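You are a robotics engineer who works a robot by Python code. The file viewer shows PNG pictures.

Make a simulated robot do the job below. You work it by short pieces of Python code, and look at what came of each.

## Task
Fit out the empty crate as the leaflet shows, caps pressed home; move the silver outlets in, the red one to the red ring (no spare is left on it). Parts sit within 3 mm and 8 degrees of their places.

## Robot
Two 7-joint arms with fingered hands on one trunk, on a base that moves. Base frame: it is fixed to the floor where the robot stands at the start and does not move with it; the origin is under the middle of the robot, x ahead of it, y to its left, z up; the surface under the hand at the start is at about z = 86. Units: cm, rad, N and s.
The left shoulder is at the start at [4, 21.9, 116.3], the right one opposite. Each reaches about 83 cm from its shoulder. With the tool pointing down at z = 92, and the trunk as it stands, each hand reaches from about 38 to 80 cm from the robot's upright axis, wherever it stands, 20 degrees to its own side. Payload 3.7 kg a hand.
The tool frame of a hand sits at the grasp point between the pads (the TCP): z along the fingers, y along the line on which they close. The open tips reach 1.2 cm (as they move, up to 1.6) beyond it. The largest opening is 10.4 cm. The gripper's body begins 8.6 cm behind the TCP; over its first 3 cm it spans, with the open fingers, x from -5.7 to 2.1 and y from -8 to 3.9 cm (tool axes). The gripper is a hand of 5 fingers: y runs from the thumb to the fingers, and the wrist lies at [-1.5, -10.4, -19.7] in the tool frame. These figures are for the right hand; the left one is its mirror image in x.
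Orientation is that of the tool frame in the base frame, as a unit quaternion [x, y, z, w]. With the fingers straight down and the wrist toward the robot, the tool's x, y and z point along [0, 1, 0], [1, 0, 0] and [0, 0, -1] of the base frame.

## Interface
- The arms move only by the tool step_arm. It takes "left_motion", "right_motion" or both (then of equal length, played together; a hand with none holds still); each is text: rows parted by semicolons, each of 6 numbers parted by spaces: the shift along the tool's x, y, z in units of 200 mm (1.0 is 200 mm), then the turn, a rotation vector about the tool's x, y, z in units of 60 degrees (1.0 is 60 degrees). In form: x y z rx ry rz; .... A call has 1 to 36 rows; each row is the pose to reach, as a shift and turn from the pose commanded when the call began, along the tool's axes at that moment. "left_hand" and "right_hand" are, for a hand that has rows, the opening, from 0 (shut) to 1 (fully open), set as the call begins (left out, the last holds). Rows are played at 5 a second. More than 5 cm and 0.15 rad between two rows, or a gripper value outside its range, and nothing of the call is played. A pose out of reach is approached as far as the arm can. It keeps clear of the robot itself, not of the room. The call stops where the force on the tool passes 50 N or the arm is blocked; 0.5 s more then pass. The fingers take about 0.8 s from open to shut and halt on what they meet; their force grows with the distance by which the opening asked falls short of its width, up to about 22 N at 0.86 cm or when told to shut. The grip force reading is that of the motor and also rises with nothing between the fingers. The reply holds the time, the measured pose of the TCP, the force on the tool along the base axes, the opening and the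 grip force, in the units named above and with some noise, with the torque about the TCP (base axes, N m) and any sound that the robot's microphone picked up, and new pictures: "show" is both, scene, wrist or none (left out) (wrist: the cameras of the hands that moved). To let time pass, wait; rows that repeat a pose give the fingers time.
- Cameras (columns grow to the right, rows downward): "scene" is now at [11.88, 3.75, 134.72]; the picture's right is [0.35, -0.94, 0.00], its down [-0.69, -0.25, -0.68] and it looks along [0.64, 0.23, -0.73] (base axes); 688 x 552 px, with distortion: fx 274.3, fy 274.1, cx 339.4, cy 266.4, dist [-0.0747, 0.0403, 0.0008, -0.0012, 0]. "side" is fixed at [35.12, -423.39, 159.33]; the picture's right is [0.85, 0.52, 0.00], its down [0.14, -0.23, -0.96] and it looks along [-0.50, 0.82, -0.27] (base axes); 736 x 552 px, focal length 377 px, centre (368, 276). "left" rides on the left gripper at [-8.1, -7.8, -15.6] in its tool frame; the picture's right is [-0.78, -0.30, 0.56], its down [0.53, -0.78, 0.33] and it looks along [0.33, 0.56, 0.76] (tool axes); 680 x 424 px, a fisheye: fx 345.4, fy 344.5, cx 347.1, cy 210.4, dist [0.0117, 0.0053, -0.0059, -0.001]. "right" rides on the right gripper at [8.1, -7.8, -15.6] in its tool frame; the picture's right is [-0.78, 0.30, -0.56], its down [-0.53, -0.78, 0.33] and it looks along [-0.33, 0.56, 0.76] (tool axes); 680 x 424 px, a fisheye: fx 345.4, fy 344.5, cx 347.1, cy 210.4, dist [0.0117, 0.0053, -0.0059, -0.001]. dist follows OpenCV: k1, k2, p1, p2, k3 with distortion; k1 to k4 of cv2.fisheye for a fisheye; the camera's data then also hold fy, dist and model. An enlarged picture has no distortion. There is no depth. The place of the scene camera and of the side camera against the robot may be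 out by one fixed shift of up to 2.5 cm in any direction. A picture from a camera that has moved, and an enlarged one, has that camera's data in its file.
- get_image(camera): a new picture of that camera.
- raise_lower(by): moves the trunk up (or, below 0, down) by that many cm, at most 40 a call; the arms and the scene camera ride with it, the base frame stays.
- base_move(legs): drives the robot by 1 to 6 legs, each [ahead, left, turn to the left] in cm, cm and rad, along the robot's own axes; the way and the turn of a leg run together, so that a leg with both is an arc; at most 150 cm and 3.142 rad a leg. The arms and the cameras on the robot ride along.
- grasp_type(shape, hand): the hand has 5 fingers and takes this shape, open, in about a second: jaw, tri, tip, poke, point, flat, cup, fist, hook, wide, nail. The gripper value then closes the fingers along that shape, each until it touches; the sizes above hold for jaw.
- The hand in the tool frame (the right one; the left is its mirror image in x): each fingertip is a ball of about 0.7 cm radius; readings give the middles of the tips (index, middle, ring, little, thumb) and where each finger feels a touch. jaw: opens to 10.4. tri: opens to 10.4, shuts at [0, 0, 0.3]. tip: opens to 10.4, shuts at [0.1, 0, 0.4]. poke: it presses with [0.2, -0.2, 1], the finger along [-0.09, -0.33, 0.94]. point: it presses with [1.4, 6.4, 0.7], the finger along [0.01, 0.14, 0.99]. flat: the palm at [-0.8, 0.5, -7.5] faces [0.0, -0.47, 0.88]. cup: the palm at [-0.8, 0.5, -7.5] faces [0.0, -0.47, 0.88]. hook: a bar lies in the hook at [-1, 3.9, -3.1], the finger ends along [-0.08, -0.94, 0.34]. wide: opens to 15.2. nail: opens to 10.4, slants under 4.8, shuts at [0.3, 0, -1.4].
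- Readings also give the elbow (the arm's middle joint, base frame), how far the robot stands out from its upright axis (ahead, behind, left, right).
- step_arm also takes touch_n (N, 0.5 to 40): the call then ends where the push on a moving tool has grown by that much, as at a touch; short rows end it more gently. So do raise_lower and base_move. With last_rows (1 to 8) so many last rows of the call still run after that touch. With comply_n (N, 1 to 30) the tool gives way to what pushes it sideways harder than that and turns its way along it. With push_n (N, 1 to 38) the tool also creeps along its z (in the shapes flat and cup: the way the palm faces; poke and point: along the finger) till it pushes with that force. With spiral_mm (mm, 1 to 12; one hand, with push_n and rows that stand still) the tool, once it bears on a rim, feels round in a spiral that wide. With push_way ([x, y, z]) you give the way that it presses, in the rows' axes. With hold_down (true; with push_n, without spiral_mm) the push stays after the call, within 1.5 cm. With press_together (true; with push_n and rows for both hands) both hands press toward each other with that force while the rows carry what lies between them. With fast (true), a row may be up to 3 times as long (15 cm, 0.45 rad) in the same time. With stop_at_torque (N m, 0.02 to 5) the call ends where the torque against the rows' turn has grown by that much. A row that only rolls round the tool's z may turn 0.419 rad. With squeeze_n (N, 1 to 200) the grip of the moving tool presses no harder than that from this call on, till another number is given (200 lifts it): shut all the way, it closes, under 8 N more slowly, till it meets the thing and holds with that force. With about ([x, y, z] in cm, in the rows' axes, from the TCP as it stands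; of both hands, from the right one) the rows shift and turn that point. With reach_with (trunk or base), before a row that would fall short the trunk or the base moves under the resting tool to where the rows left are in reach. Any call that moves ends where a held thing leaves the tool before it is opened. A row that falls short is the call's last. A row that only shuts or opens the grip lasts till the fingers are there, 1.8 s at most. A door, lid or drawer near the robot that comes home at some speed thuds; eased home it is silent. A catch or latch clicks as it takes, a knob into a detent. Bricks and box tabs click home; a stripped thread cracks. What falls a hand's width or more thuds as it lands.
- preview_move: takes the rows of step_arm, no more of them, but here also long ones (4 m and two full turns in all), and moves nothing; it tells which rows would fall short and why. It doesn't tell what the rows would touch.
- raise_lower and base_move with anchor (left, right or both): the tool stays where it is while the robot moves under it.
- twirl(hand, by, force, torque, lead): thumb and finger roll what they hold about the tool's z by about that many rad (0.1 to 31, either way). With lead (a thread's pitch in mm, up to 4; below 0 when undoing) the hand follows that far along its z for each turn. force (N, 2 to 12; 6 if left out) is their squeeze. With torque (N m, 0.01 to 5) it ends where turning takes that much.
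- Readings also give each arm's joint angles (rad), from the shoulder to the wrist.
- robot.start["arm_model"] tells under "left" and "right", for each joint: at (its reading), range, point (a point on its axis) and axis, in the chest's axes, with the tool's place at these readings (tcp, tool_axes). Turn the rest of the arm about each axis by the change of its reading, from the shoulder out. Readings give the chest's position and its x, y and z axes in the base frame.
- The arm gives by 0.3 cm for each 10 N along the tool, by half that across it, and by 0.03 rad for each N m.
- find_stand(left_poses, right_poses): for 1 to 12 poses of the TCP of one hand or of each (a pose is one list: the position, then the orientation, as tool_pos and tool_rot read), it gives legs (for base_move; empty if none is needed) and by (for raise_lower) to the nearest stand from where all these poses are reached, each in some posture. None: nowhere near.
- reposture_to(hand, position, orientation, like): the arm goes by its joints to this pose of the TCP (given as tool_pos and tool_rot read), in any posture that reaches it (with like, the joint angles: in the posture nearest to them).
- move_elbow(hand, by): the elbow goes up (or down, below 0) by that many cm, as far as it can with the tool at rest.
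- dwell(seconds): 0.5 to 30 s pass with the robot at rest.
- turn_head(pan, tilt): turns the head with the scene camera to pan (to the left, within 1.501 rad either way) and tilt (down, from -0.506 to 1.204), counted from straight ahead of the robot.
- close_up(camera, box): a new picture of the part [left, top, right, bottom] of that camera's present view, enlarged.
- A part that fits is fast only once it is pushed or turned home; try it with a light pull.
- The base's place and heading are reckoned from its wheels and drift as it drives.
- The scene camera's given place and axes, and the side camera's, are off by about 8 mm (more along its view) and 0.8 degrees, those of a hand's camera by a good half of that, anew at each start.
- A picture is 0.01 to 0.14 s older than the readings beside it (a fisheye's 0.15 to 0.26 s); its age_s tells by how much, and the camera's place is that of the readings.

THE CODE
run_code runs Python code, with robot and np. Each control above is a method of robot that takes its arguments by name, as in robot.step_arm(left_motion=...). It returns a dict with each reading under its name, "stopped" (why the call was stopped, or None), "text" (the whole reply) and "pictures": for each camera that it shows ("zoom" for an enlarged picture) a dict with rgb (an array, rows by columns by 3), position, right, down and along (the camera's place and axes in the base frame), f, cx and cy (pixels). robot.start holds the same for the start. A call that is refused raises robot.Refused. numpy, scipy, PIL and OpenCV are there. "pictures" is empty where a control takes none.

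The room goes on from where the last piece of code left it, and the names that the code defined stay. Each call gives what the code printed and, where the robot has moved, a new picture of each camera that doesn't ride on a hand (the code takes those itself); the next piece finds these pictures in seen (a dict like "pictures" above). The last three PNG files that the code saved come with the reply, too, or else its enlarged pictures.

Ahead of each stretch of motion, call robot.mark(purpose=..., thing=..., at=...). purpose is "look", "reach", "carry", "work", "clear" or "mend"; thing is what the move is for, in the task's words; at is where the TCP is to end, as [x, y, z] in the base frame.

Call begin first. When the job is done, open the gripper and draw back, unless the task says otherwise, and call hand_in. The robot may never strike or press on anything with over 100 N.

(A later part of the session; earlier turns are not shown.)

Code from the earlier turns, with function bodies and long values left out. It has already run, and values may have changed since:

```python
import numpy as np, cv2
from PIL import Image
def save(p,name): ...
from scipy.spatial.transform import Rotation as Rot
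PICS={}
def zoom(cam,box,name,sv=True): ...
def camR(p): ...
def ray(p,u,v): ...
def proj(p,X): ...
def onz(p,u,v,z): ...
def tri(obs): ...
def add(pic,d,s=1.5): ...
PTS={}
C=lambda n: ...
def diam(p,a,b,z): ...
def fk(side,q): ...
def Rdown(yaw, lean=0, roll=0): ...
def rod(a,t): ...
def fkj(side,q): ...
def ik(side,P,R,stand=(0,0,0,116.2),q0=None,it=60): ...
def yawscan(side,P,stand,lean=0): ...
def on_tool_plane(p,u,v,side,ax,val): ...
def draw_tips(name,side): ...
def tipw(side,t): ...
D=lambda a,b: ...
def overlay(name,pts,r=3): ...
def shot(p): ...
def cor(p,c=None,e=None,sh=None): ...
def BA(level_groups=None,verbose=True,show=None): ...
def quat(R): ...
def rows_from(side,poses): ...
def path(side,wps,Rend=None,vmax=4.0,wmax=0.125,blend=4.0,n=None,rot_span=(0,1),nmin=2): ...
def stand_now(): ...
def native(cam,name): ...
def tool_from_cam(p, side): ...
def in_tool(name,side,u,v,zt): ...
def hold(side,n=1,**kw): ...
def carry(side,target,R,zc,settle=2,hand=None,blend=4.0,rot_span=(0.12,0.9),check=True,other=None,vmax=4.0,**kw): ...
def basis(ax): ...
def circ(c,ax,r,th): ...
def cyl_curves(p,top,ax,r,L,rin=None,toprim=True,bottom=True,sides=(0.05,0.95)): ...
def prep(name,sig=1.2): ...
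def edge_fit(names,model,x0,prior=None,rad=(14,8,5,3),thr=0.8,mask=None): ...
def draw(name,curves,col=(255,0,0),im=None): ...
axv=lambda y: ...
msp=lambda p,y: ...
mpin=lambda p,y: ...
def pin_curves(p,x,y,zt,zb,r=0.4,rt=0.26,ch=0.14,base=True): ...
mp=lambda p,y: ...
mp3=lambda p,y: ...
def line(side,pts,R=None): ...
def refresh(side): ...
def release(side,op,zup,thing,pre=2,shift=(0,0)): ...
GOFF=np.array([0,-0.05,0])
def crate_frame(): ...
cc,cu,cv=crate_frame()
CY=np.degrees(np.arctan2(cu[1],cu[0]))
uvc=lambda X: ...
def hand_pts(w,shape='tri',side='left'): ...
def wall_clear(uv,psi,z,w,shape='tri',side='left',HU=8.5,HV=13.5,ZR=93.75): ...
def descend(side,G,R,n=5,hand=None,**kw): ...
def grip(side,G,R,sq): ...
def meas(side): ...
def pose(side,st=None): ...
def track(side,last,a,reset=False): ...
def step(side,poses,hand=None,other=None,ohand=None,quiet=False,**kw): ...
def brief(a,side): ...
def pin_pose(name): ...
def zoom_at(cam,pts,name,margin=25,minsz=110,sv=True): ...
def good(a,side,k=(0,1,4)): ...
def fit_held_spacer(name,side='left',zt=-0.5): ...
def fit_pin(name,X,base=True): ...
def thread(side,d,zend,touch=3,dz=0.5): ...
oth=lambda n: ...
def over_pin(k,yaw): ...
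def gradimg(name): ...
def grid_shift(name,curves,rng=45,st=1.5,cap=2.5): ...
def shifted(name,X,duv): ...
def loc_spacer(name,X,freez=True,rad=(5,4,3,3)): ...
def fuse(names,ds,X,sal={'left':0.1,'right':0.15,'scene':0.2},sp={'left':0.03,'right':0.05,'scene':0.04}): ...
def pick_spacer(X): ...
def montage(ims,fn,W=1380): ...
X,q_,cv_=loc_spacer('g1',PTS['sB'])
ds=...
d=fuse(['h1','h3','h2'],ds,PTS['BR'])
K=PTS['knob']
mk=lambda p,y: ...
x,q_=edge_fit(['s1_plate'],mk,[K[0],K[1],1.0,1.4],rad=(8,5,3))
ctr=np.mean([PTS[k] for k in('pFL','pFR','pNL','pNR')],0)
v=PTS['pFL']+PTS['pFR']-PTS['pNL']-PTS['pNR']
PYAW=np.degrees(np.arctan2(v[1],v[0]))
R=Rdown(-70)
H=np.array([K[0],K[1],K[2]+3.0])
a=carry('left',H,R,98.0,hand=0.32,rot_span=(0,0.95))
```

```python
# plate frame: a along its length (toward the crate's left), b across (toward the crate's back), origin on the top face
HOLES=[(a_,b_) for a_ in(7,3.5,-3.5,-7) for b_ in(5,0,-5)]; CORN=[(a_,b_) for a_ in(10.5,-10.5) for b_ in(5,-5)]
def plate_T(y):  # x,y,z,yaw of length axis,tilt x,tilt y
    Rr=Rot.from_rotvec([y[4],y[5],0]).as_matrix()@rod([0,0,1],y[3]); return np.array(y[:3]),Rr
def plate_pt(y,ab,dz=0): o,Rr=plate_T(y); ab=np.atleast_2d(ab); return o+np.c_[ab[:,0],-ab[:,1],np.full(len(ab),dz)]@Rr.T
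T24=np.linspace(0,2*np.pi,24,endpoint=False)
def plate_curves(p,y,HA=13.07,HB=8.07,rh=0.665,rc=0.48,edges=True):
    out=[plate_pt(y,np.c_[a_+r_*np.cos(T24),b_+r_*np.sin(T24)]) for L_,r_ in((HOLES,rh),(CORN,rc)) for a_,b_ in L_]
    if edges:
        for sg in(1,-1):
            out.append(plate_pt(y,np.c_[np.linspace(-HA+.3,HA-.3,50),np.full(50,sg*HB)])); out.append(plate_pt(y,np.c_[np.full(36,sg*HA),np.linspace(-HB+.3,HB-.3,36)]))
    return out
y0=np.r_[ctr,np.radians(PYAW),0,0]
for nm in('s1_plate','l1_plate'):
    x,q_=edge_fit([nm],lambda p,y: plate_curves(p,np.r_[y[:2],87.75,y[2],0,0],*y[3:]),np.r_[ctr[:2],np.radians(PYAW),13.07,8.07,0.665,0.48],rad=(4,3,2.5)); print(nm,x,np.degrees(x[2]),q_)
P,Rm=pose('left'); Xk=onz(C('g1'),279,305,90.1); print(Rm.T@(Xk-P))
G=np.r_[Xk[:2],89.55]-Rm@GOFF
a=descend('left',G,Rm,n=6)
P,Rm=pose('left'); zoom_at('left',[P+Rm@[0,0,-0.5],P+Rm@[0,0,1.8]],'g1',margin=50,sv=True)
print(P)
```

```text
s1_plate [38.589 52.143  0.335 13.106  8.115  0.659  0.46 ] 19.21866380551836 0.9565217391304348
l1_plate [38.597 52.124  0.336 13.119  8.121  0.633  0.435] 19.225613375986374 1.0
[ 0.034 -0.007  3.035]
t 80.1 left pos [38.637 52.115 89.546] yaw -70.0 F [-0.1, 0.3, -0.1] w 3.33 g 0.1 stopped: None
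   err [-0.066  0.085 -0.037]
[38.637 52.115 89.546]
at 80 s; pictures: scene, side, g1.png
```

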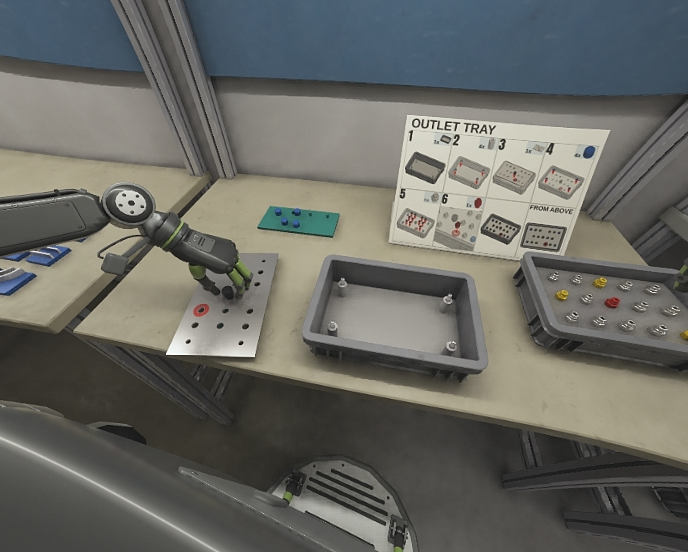

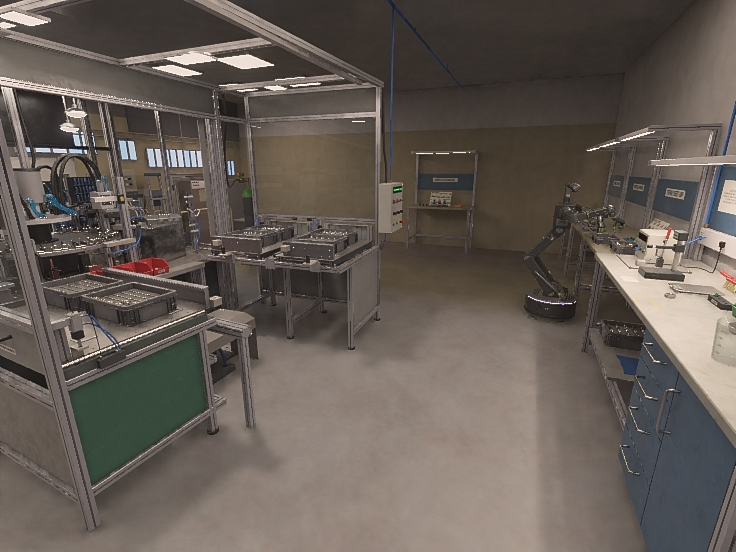

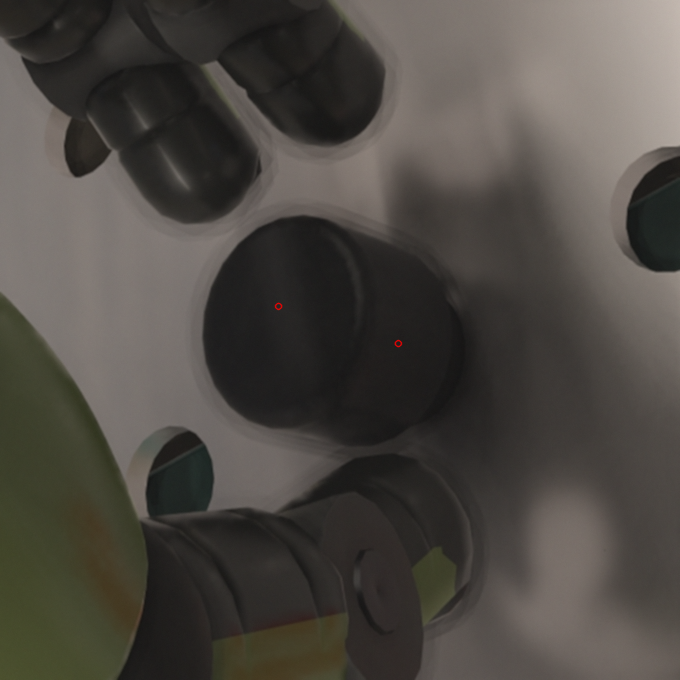

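```python
a=hold('left',1,hand=0,squeeze_n=22); print(a['left_fingertips'])
def plate_curves(p,y,HA=13.11,HB=8.11,rh=0.645,rc=0.45,edges=True):
    out=[plate_pt(y,np.c_[a_+r_*np.cos(T24),b_+r_*np.sin(T24)]) for L_,r_ in((HOLES,rh),(CORN,rc)) for a_,b_ in L_]
    if edges:
        for sg in(1,-1):
            out.append(plate_pt(y,np.c_[np.linspace(-HA+.3,HA-.3,50),np.full(50,sg*HB)])); out.append(plate_pt(y,np.c_[np.full(36,sg*HA),np.linspace(-HB+.3,HB-.3,36)]))
    return out
native('left','pn'); pin_pose('pn')
y0=np.r_[38.59,52.13,87.75,np.radians(19.22),0,0]
Image.fromarray(draw('pn',plate_curves(None,y0))).save('a.png')
```

```text
t 81.4 left pos [38.637 52.115 89.546] yaw -70.0 F [-0.5, 0.9, 0.1] w 1.49 g 15.2 stopped: None
   > left_mean force: [-0.07, -0.14, 0.01]
   > left_touch: [[-0.53, 0.83, 0.34], [0.64, 0.79, 0.32], -, -, [0.05, -1.12, 0.28]]
[[-0.85, 1.12, 0.43], [0.89, 1.31, 0.33], [2.6, -0.63, -5.75], [3.55, -0.78, -6.39], [0.04, -1.58, 0.3]]
at 81 s; pictures: scene, side, a.png
```

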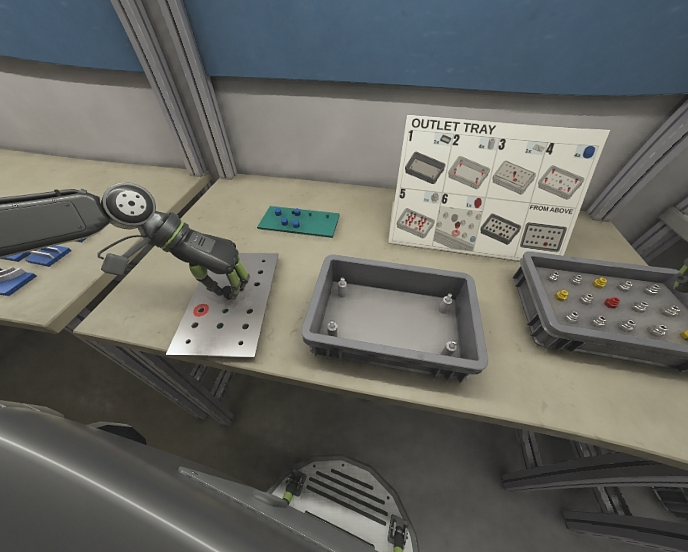

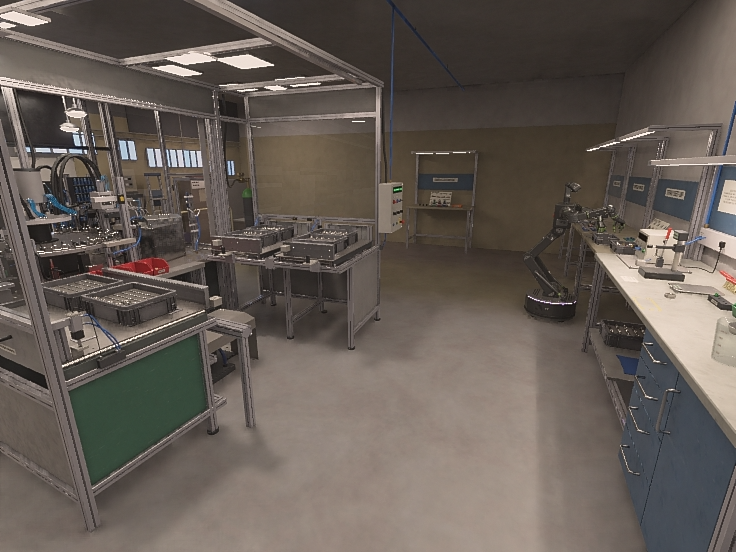

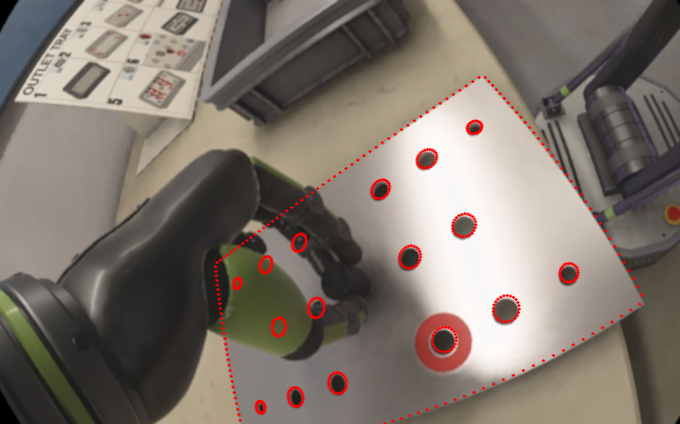

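```python
robot.mark(purpose='carry',thing='plate',at=[44.55,19.2,92.7])
P,Rm=pose('left'); P0_=P.copy()
ps=path('left',[P+[0.8,0,8.6]],Rm,vmax=1.7)
a=step('left',ps+[ps[-1]]*2); print(a['left_ft_torque'])
P,Rm=pose('left')
native('left','pn'); pin_pose('pn')
def hand_mask(name):
    im=PICS[name]['rgb'].astype(int); H,W=im.shape[:2]
    def f(uv):
        u=np.clip(uv[:,0].round().astype(int),0,W-1); v=np.clip(uv[:,1].round().astype(int),0,H-1)
        return (uv[:,0]>2)&(uv[:,0]<W-3)&(uv[:,1]>2)&(uv[:,1]<H-3)
    return f
y1=y0.copy(); y1[:3]+=P-P0_
x,q_=edge_fit(['pn'],plate_curves,y1,rad=(8,5,3,2),mask={'pn':hand_mask('pn')}); print(x[:3]-P,np.degrees(x[3:]),q_)
Image.fromarray(cv2.resize(draw('pn',plate_curves(None,x)),None,fx=1.6,fy=1.6)).save('a.png'); yP=x
```

```text
t 83.4 left pos [39.442 52.115 98.146] yaw -70.0 F [0.1, -1.1, -4.5] w 1.19 g 22.2 stopped: None
   > left_mean force: [-0.17, -0.18, -4.07]
   > left_touch: [[-0.6, 0.73, 0.41], [0.79, 0.85, 0.37], -, -, [0.06, -1.08, 0.32]]
   err [0.046 0.005 0.008]
[0.01, 0.0, 0.0]
[ 0.157  0.021 -1.74 ] [18.738  1.044  0.435] 0.9344608879492601
at 83 s; pictures: scene, side, a.png
```

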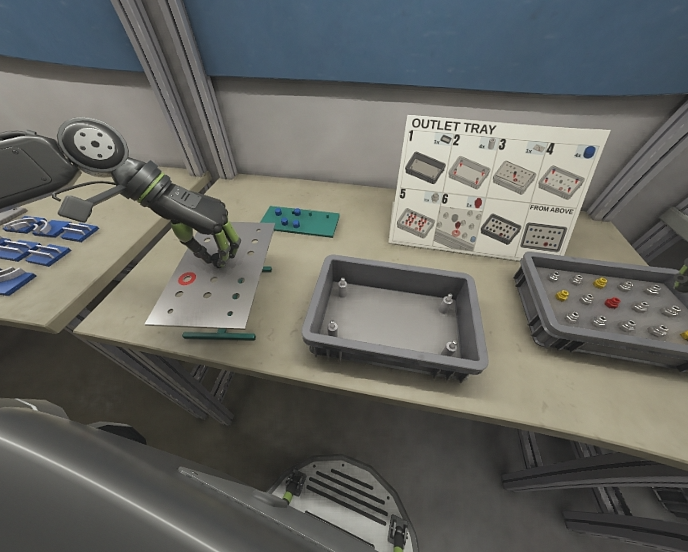

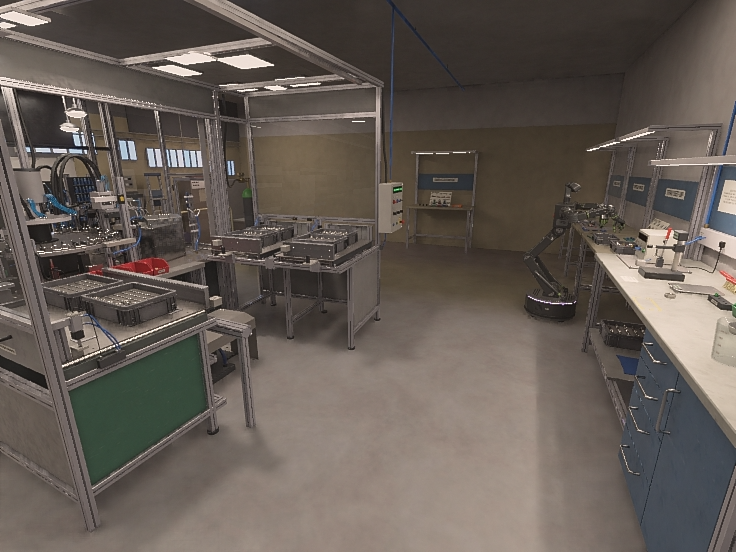

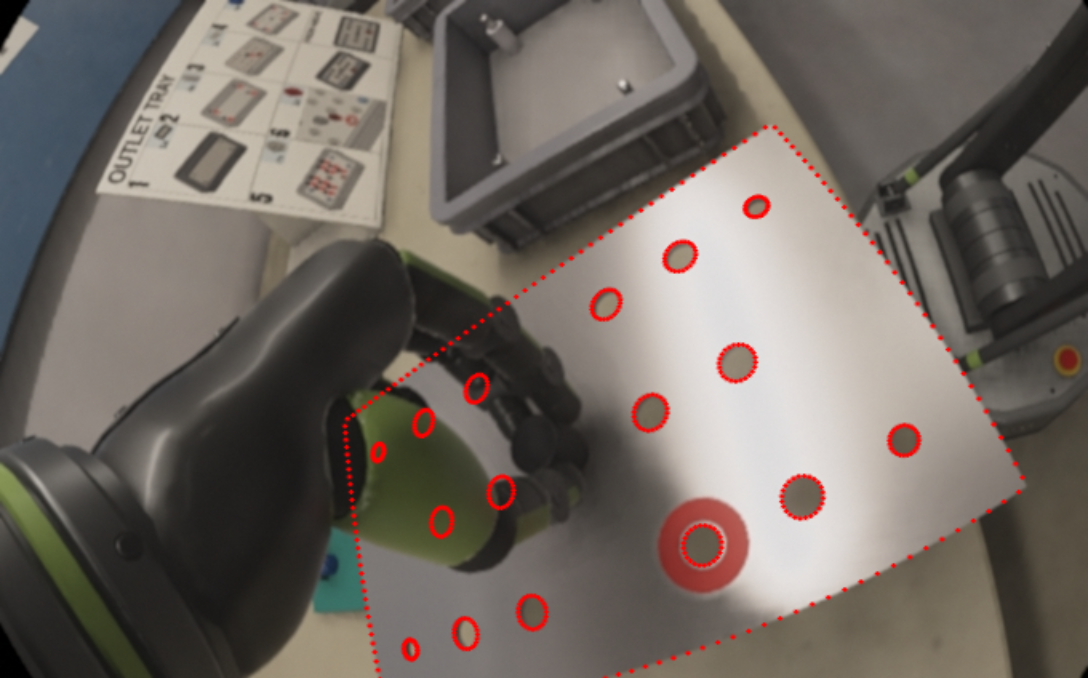

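```python
def crate_pt(y,uv,z): # y: x,y,yaw
    uv=np.atleast_2d(uv); c,s_=np.cos(y[2]),np.sin(y[2]); return np.c_[y[0]+uv[:,0]*c-uv[:,1]*s_,y[1]+uv[:,0]*s_+uv[:,1]*c,np.full(len(uv),z)]
def rect(y,hu,hv,z,sides='BFLR',m=1.5):
    o=[]
    if 'B' in sides:o.append(crate_pt(y,np.c_[np.full(50,hu),np.linspace(-hv+m,hv-m,50)],z))
    if 'F' in sides:o.append(crate_pt(y,np.c_[np.full(50,-hu),np.linspace(-hv+m,hv-m,50)],z))
    if 'L' in sides:o.append(crate_pt(y,np.c_[np.linspace(-hu+m,hu-m,36),np.full(36,hv)],z))
    if 'R' in sides:o.append(crate_pt(y,np.c_[np.linspace(-hu+m,hu-m,36),np.full(36,-hv)],z))
    return o
yC=np.r_[cc[:2],np.radians(CY)]
zoom_at('scene',list(crate_pt(yC,[(11,16),(11,-16),(-11,16),(-11,-16)],93.7)),'cr',margin=3,sv=False)
mp4=lambda p,y: sum([pin_curves(p,*crate_pt(y,uv,0)[0,:2],92.22,90.5,0.397,0.226,base=False) for uv in[(5,10.5),(5,-10.5),(-5,10.5),(-5,-10.5)]],[])
yc1,q_=edge_fit(['cr'],mp4,yC,rad=(4,3,2)); print(yc1,np.degrees(yc1[2]),q_)
# cross-sections of the rim
p=C('cr'); import matplotlib; matplotlib.use('Agg')
```

```text
[44.526 19.264  0.163] 9.331139225192574 0.7888563049853372
Traceback (most recent call last):
  File "code59", line 16, in <module>
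    p=C('cr'); import matplotlib; matplotlib.use('Agg')
               ^^^^^^^^^^^^^^^^^
ModuleNotFoundError: No module named 'matplotlib'
at 83 s; pictures: 243_zoom.png
```

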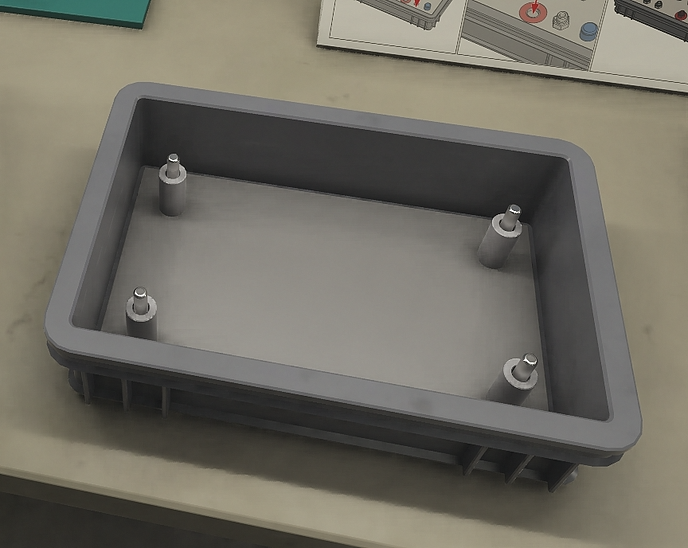

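```python
mr=lambda p,y: rect(y,y[3],y[3]+5,y[4])+rect(y,y[5],y[5]+5,y[6],'BLR',2.5)
x,q_=edge_fit(['cr'],mr,np.r_[yc1,8.45,93.55,10.2,93.55],rad=(5,3,2)); print(x,np.degrees(x[2]),q_); RIM=x[3:]
x2,q_=edge_fit(['cr'],lambda p,y: mr(p,np.r_[yc1,y]),RIM,rad=(3,2)); print(x2,q_)
for nm in ['s1_crate','r1_crate','h5','s_crate']:
    y_,q_=edge_fit([nm],mp4,yC,rad=(4,3,2)); y2,q2=edge_fit([nm],lambda p,y: mr(p,np.r_[y,RIM]),yC,rad=(5,3,2)); print(nm,'pins',y_[:2],np.degrees(y_[2]),q_,'rim',y2[:2],np.degrees(y2[2]),q2)
Image.fromarray(cv2.resize(draw('cr',mr(None,x)+mp4(C('cr'),yc1)),None,fx=2,fy=2,interpolation=cv2.INTER_CUBIC)).save('a.png'); xr=x
```

```text
[44.441 19.281  0.159  8.466 93.674  9.945 93.756] 9.10422125745457 0.9965986394557823
[ 8.492 93.578  9.977 93.643] 0.9965986394557823
s1_crate pins [44.535 19.225] 9.084418328741332 0.7981072555205048 rim [44.451 19.23 ] 9.067484691656094 0.9692307692307692
r1_crate pins [44.542 19.188] 9.032023514468742 0.7987616099071208 rim [44.542 19.228] 9.117660743505091 0.9186602870813397
h5 pins [44.527 19.265] 9.296477932661608 0.8184523809523809 rim [44.434 19.288] 9.028423473204674 0.981042654028436
s_crate pins [44.569 19.283] 9.061146362748818 0.8200589970501475 rim [44.438 19.208] 9.117480911644256 0.9711934156378601
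at 83 s; pictures: a.png
```

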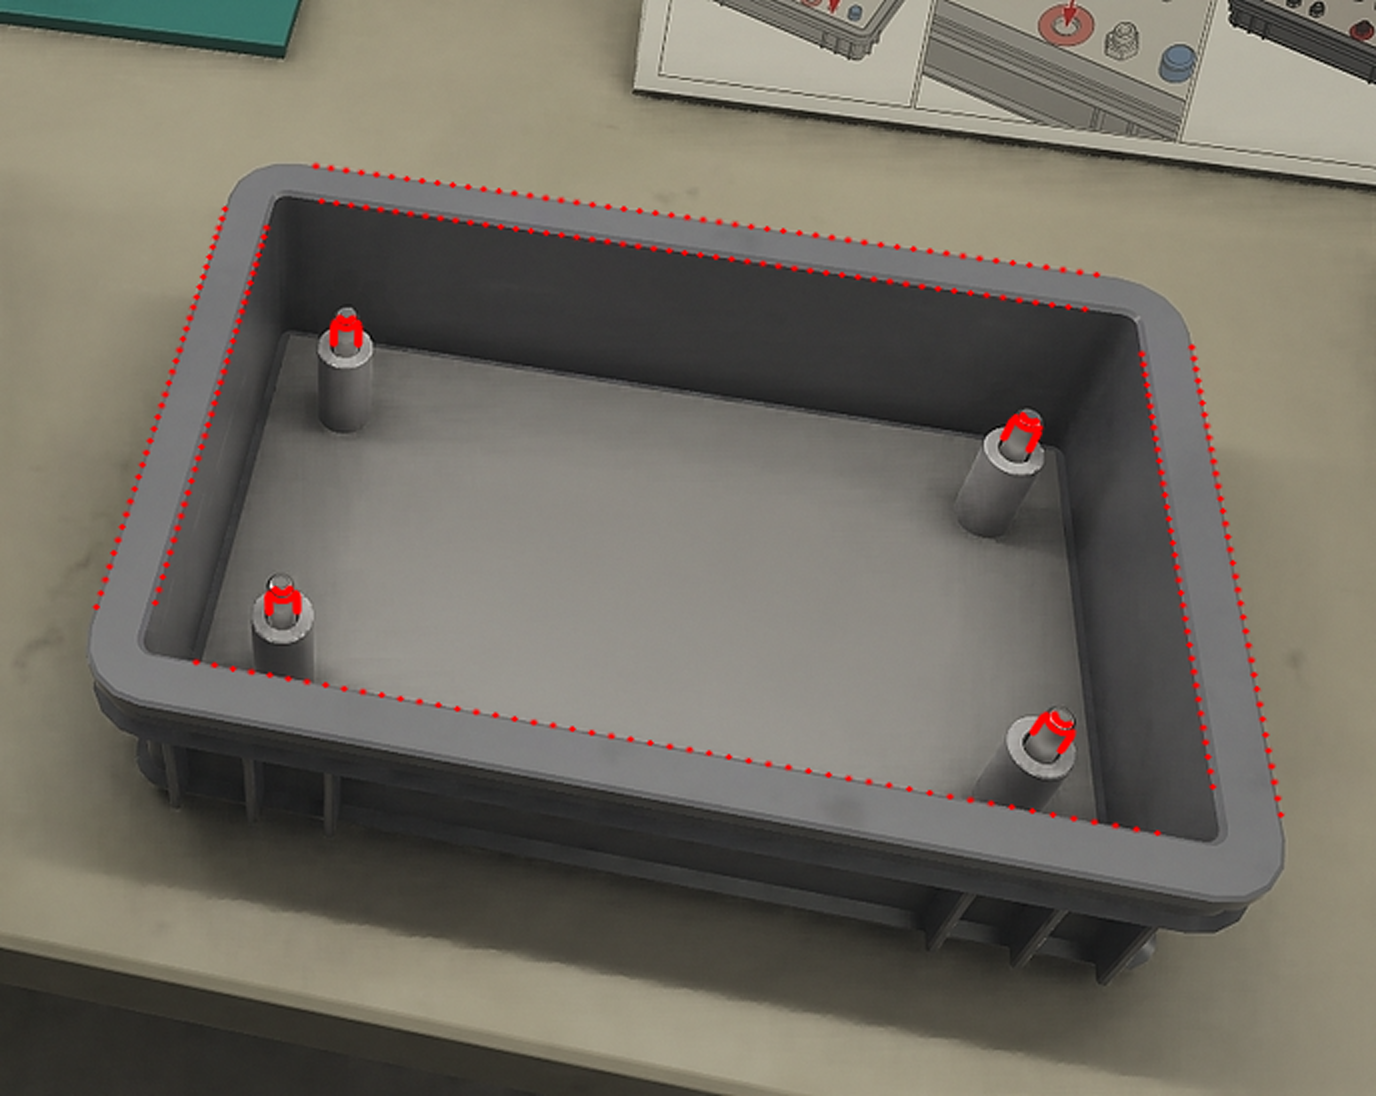

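```python
RIM=x2; yC=np.r_[44.53,19.23,np.radians(9.08)]
def tool_for_plate(ycur,ytar):
    P,Rm=pose('left'); o,Rr=plate_T(ycur); o2,R2=plate_T(ytar); D_=R2@Rr.T
    return o2+D_@(P-o),D_@Rm
yT=np.r_[yC[:2],95.2,yC[2]+np.pi/2,0,0]
T,R=tool_for_plate(yP,yT); print(T)
P,Rm=pose('left')
ps=path('left',[[T[0],T[1],P[2]+0.3],T],R,vmax=2.6,wmax=0.095,blend=1.0,rot_span=(0,0.92)); ps+= [ps[-1]]*3; print(len(ps))
t=robot.preview_move(left_motion=rows_from('left',ps))['text']; print(t[:80])
if t.startswith('every'):
    a=step('left',ps); print(a['left_ft_torque'])
def look_plate(yguess,tag=''):
    native('left','pn'); pin_pose('pn')
    zoom_at('scene',list(crate_pt(yC,[(10.5,15.5),(10.5,-15.5),(-10.5,15.5),(-10.5,-15.5)],94)),'cr',margin=3,sv=False)
    out={}; ims=[]
    for nm,rad in(('pn',(8,5,3,2)),('cr',(8,5,3,2))):
        mk_={nm:hand_mask(nm)}
        x,q_=edge_fit([nm],plate_curves,yguess,rad=rad,mask=mk_,prior=None if nm=='pn' else (lambda y:np.r_[(y[2]-out['pn'][0][2])/0.03,(y[4:]-out['pn'][0][4:])/0.002]))
        mrim=lambda p,y: mr(p,np.r_[y,RIM]) if nm=='cr' else rect(y,RIM[0],RIM[0]+5,RIM[1])+rect(y,RIM[2],RIM[2]+5,RIM[3],'BLR',2.5)
        y_,q2=edge_fit([nm],mrim,yC,rad=(4,3,2),mask=mk_)
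        print(nm,'plate',x[:3],np.degrees(x[3:]),round(q_,2),'crate',y_[:2],np.degrees(y_[2]),round(q2,2),'need',y_[:2]-x[:2],np.degrees(y_[2]-x[3])+90)
        out[nm]=(x,y_); ims.append(draw(nm,mrim(None,y_),(0,255,0),draw(nm,plate_curves(None,x))))
    Image.fromarray(cv2.resize(ims[0],None,fx=1.8,fy=1.8,interpolation=cv2.INTER_CUBIC)).save('a.png');Image.fromarray(cv2.resize(ims[1],None,fx=1.6,fy=1.6,interpolation=cv2.INTER_CUBIC)).save('b.png')
    return out
out=look_plate(yT)
```

```text
[44.491 19.064 96.939]
24
every row is in reach
left fingertips at the last pose, as now bent (base frame)
t 88.9 left pos [44.49  19.058 96.94 ] yaw 10.4 F [0.0, -0.4, -5.1] w 1.13 g 22.5 stopped: None
   > left_mean force: [-0.03, 0.04, -4.39]
   > left_touch: [[-0.61, 0.71, 0.33], [0.59, 0.89, 0.31], -, -, [-0.04, -1.1, 0.31]]
   err [-0.012 -0.056  0.007]
[-0.04, 0.0, 0.0]
pn plate [44.524 19.193 95.139] [99.979  0.133  0.364] 0.96 crate [44.492 19.326] 9.069206374684256 0.81 need [-0.033  0.134] -0.909717768297682
cr plate [44.597 19.104 95.045] [100.151   0.04    0.748] 0.96 crate [44.491 19.289] 9.089767662208283 0.9 need [-0.106  0.185] -1.0614409818355597
at 89 s; pictures: scene, side, a.png, b.png
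```

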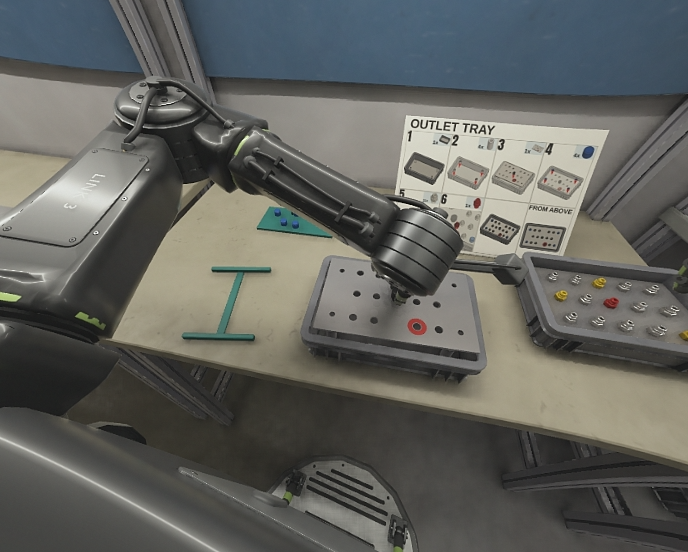

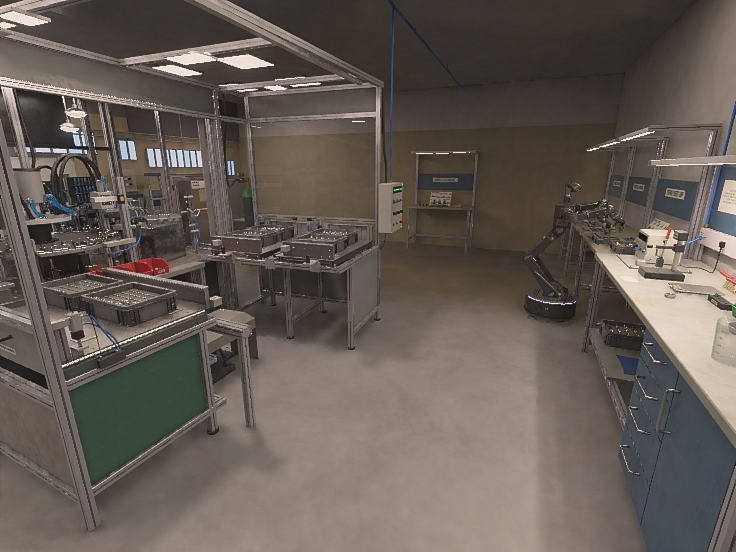

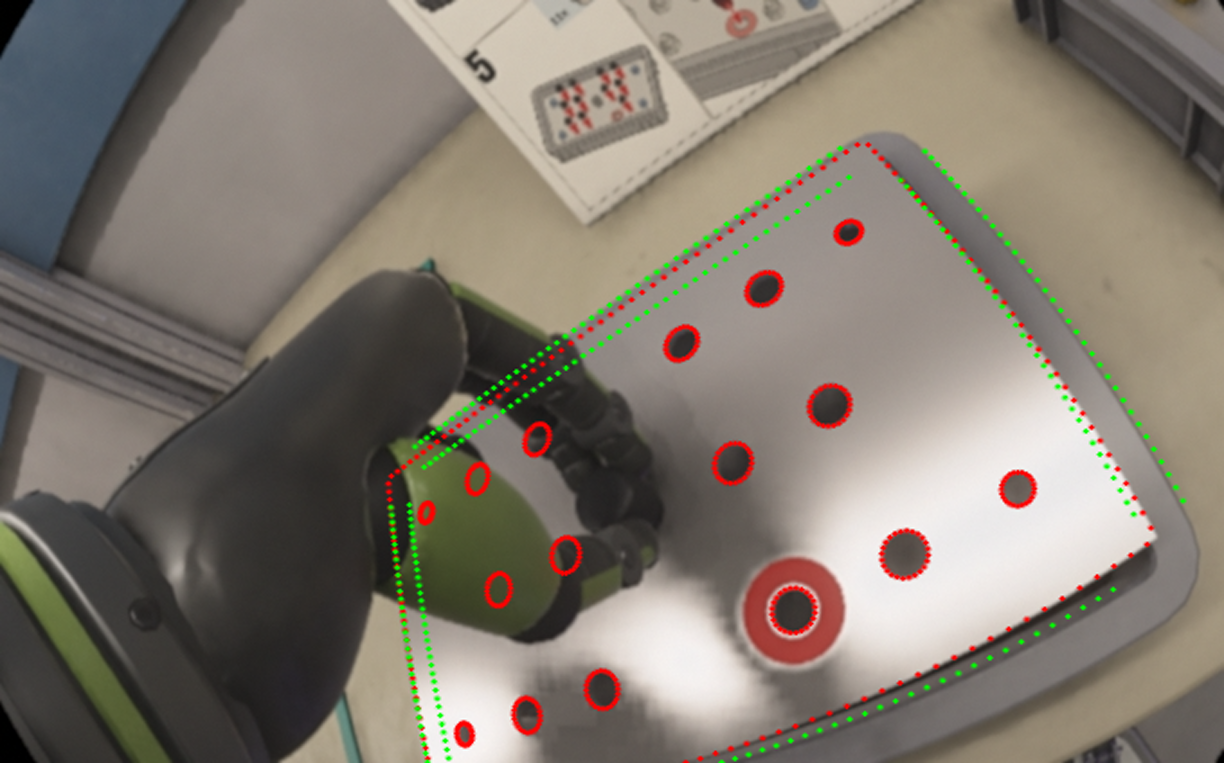

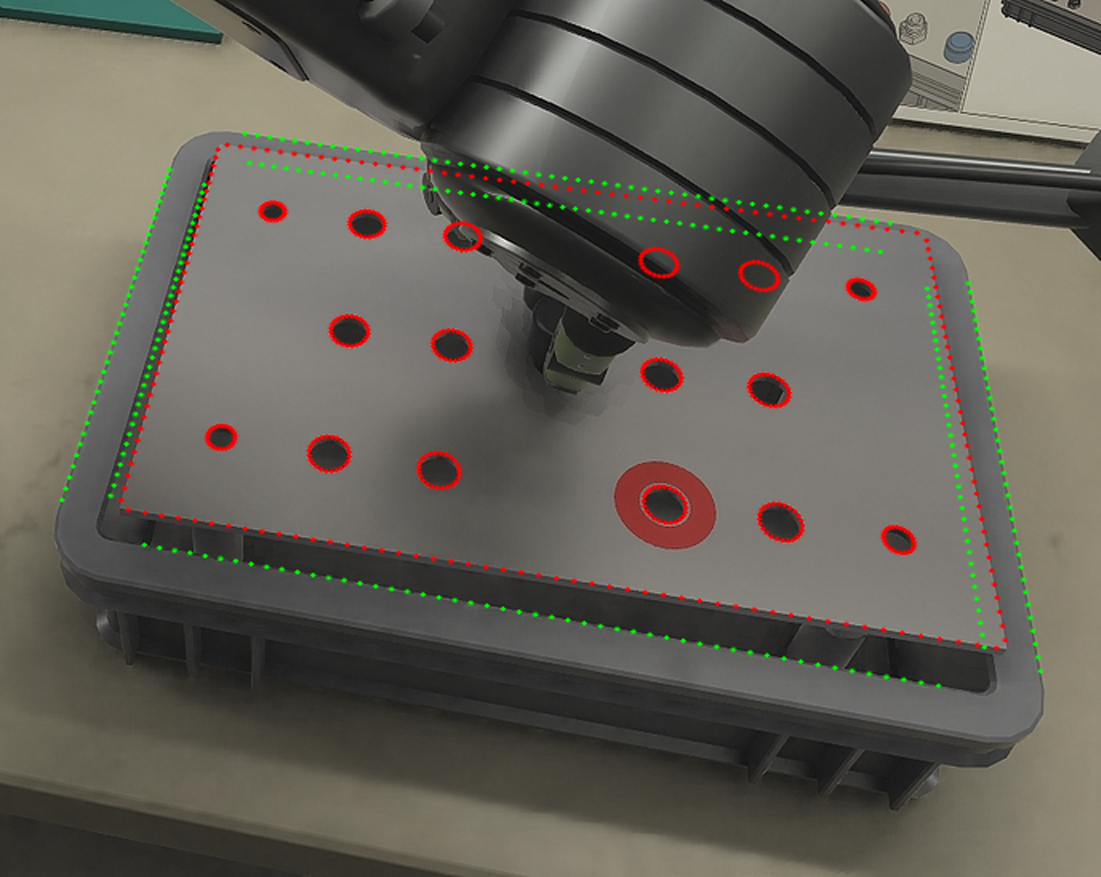

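```python
def plate_goal(out,z,w=0.5):
    (x1,c1),(x2_,c2)=out['pn'],out['cr']
    need=w*(c1[:2]-x1[:2])+(1-w)*(c2[:2]-x2_[:2]); nyaw=w*(c1[2]-x1[3])+(1-w)*(c2[2]-x2_[3])+np.pi/2
    cur=x1.copy(); cur[4:]=(x1[4:]+x2_[4:])/2; tar=np.r_[cur[:2]+need,z,cur[3]+nyaw,0,0]; print('need',need,np.degrees(nyaw)); return tool_for_plate(cur,tar),tar
(T,R),yT=plate_goal(out,93.05); P,Rm=pose('left')
rv=Rot.from_matrix(Rm.T@R).as_rotvec()
ps=[(np.r_[P[:2]+(T[:2]-P[:2])*b,P[2]+(T[2]-P[2])*a_],Rm@Rot.from_rotvec(rv*b).as_matrix()) for a_,b in [(0.05,.5),(0.15,1),(0.33,1),(0.55,1),(0.77,1),(0.93,1),(1,1),(1,1),(1,1)]]
a=step('left',ps,touch_n=3); print(a['left_ft_torque'])
out=look_plate(yT)
```

```text
need [-0.069  0.159] -0.9855793750666199
t 91.2 left pos [44.409 19.216 94.848] yaw 9.4 F [0.0, 0.3, -4.7] w 1.13 g 21.6 stopped: None
   > left_mean force: [0.41, -0.22, -4.49]
   > left_touch: [[-0.61, 0.69, 0.37], [0.54, 0.86, 0.35], -, -, [0.04, -1.11, 0.33]]
   err [ 0.072 -0.04  -0.022]
[0.01, 0.0, 0.0]
pn plate [44.464 19.353 93.047] [98.787 -0.128 -0.238] 0.95 crate [44.512 19.365] 8.892740561263693 0.89 need [0.048 0.012] 0.10589280628204278
cr plate [44.488 19.335 92.977] [98.972 -0.345  0.226] 0.93 crate [44.604 19.303] 9.05082489822005 0.92 need [ 0.116 -0.031] 0.07927282237652378
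at 91 s; pictures: scene, side, a.png, b.png
```

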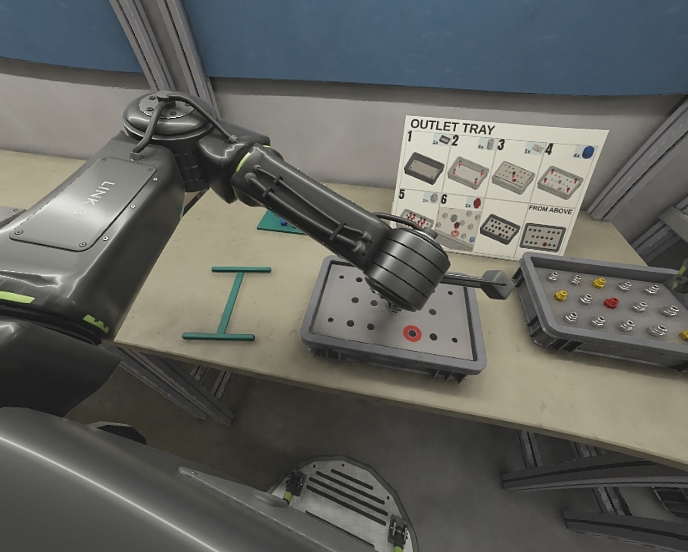

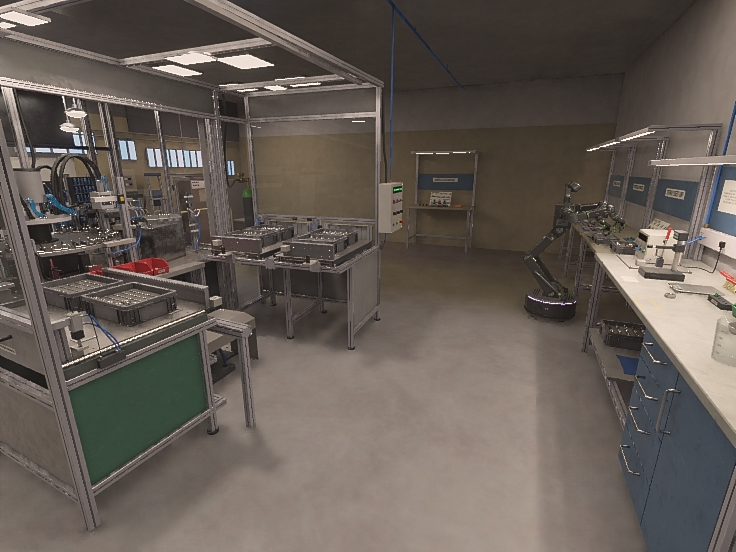

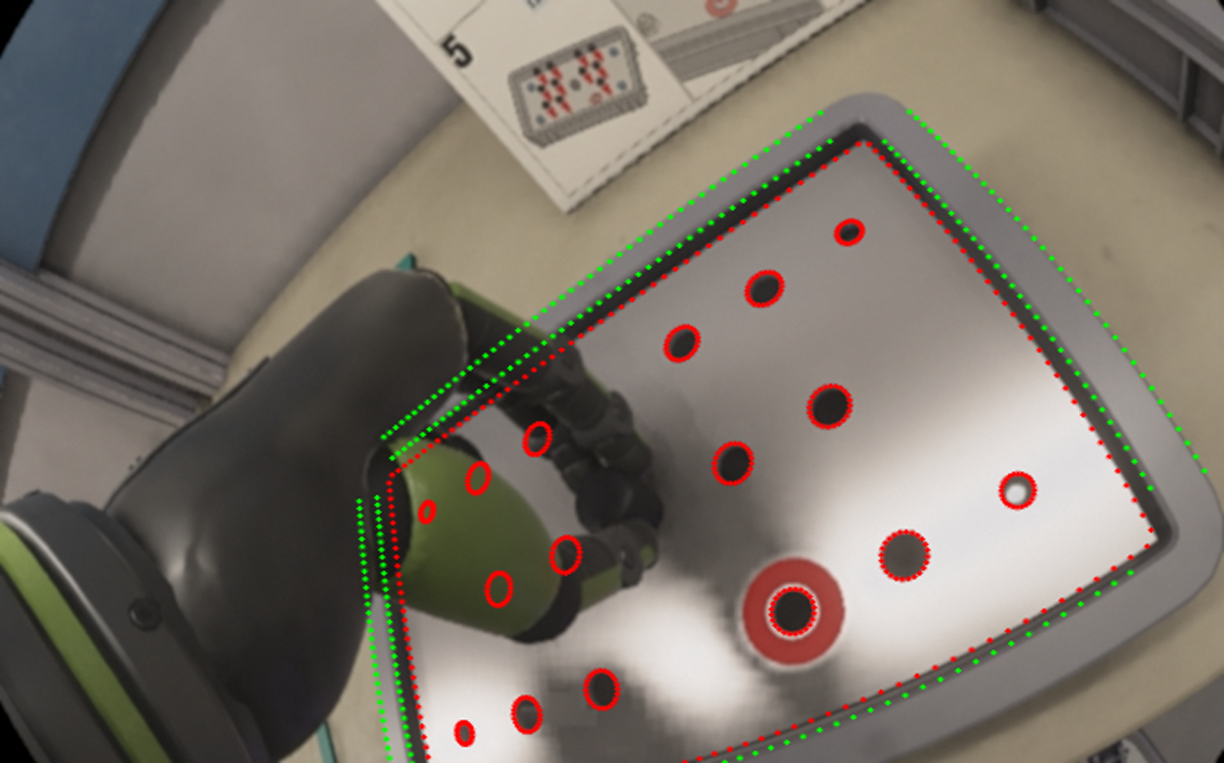

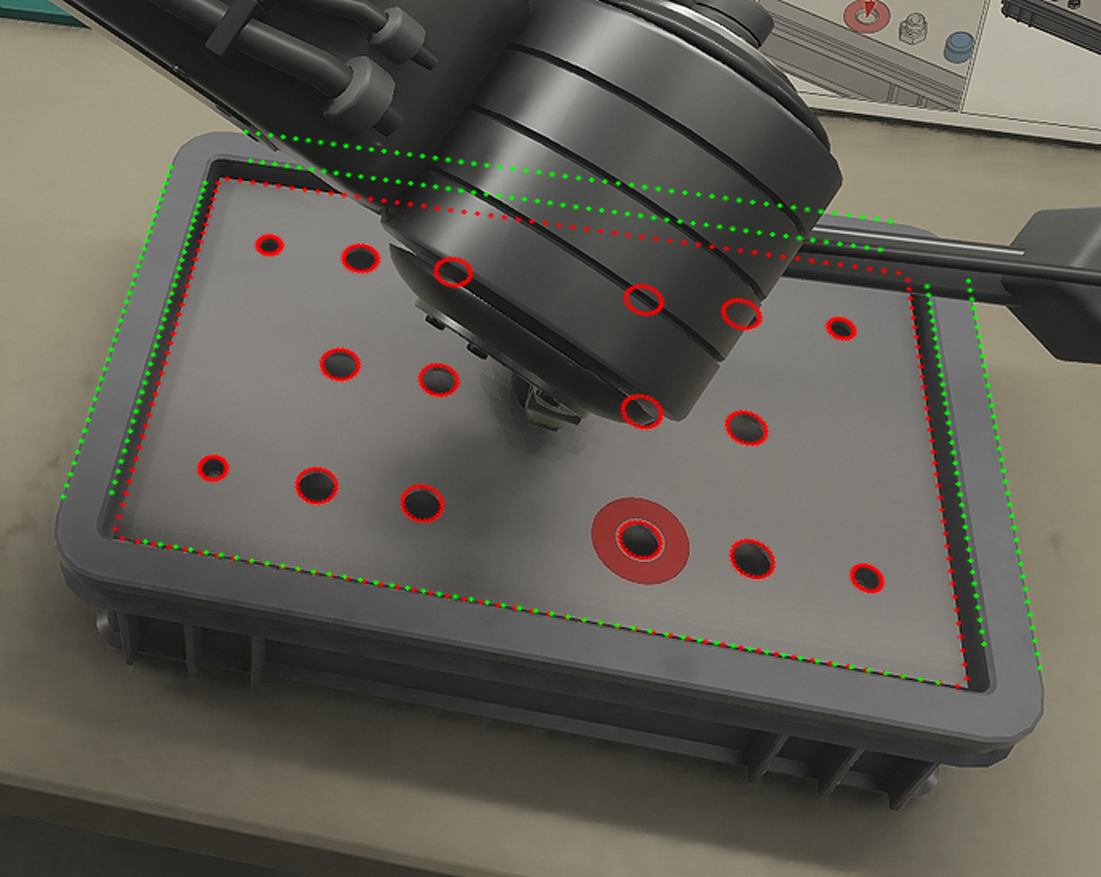

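```python
(T,R),yT=plate_goal(out,90.6,w=0.7); P,Rm=pose('left')
rv=Rot.from_matrix(Rm.T@R).as_rotvec()
ps=[(np.r_[P[:2]+(T[:2]-P[:2])*b,P[2]+(T[2]-P[2])*a_],Rm@Rot.from_rotvec(rv*b).as_matrix()) for a_,b in [(0.04,1)]+[(x,1) for x in np.linspace(0.12,1,11)]]
a=step('left',ps,touch_n=4); print(a['left_ft_torque'])
P2,_=pose('left'); yT[2]=out['pn'][0][2]+P2[2]-P[2]
out=look_plate(yT)
```

```text
need [ 0.068 -0.001] 0.09790681111039445
t 94.2 left pos [44.554 19.214 92.922] yaw 9.5 F [-0.8, -2.2, -0.9] w 0.88 g 22.3 stopped: stopped in row 12 (left hand): the force on the tool changed by as much as was asked; the commanded pose now lies on the row's line, as far along as the tool got
   > left_touch: [[-0.54, 0.76, 0.94], [0.24, 1.11, 1.1], -, -, [-0.13, -0.98, 0.16]]
   > stopped in row 12 (left hand): the force on the tool changed by as much as was asked; the commanded pose now lies on the row's line, as far along as the tool got
   err [0.076 0.007 0.522]
[0.09, -0.18, 0.03]
pn plate [44.66  19.447 91.031] [98.772  0.041 -0.176] 0.94 crate [44.597 19.369] 9.033458012312082 0.96 need [-0.064 -0.077] 0.26131628899469206
cr plate [44.555 19.372 90.998] [99.019 -0.086 -0.182] 0.93 crate [44.501 19.285] 9.044025699510918 0.93 need [-0.055 -0.087] 0.025490190216359565
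at 94 s; pictures: scene, side, a.png, b.png
```

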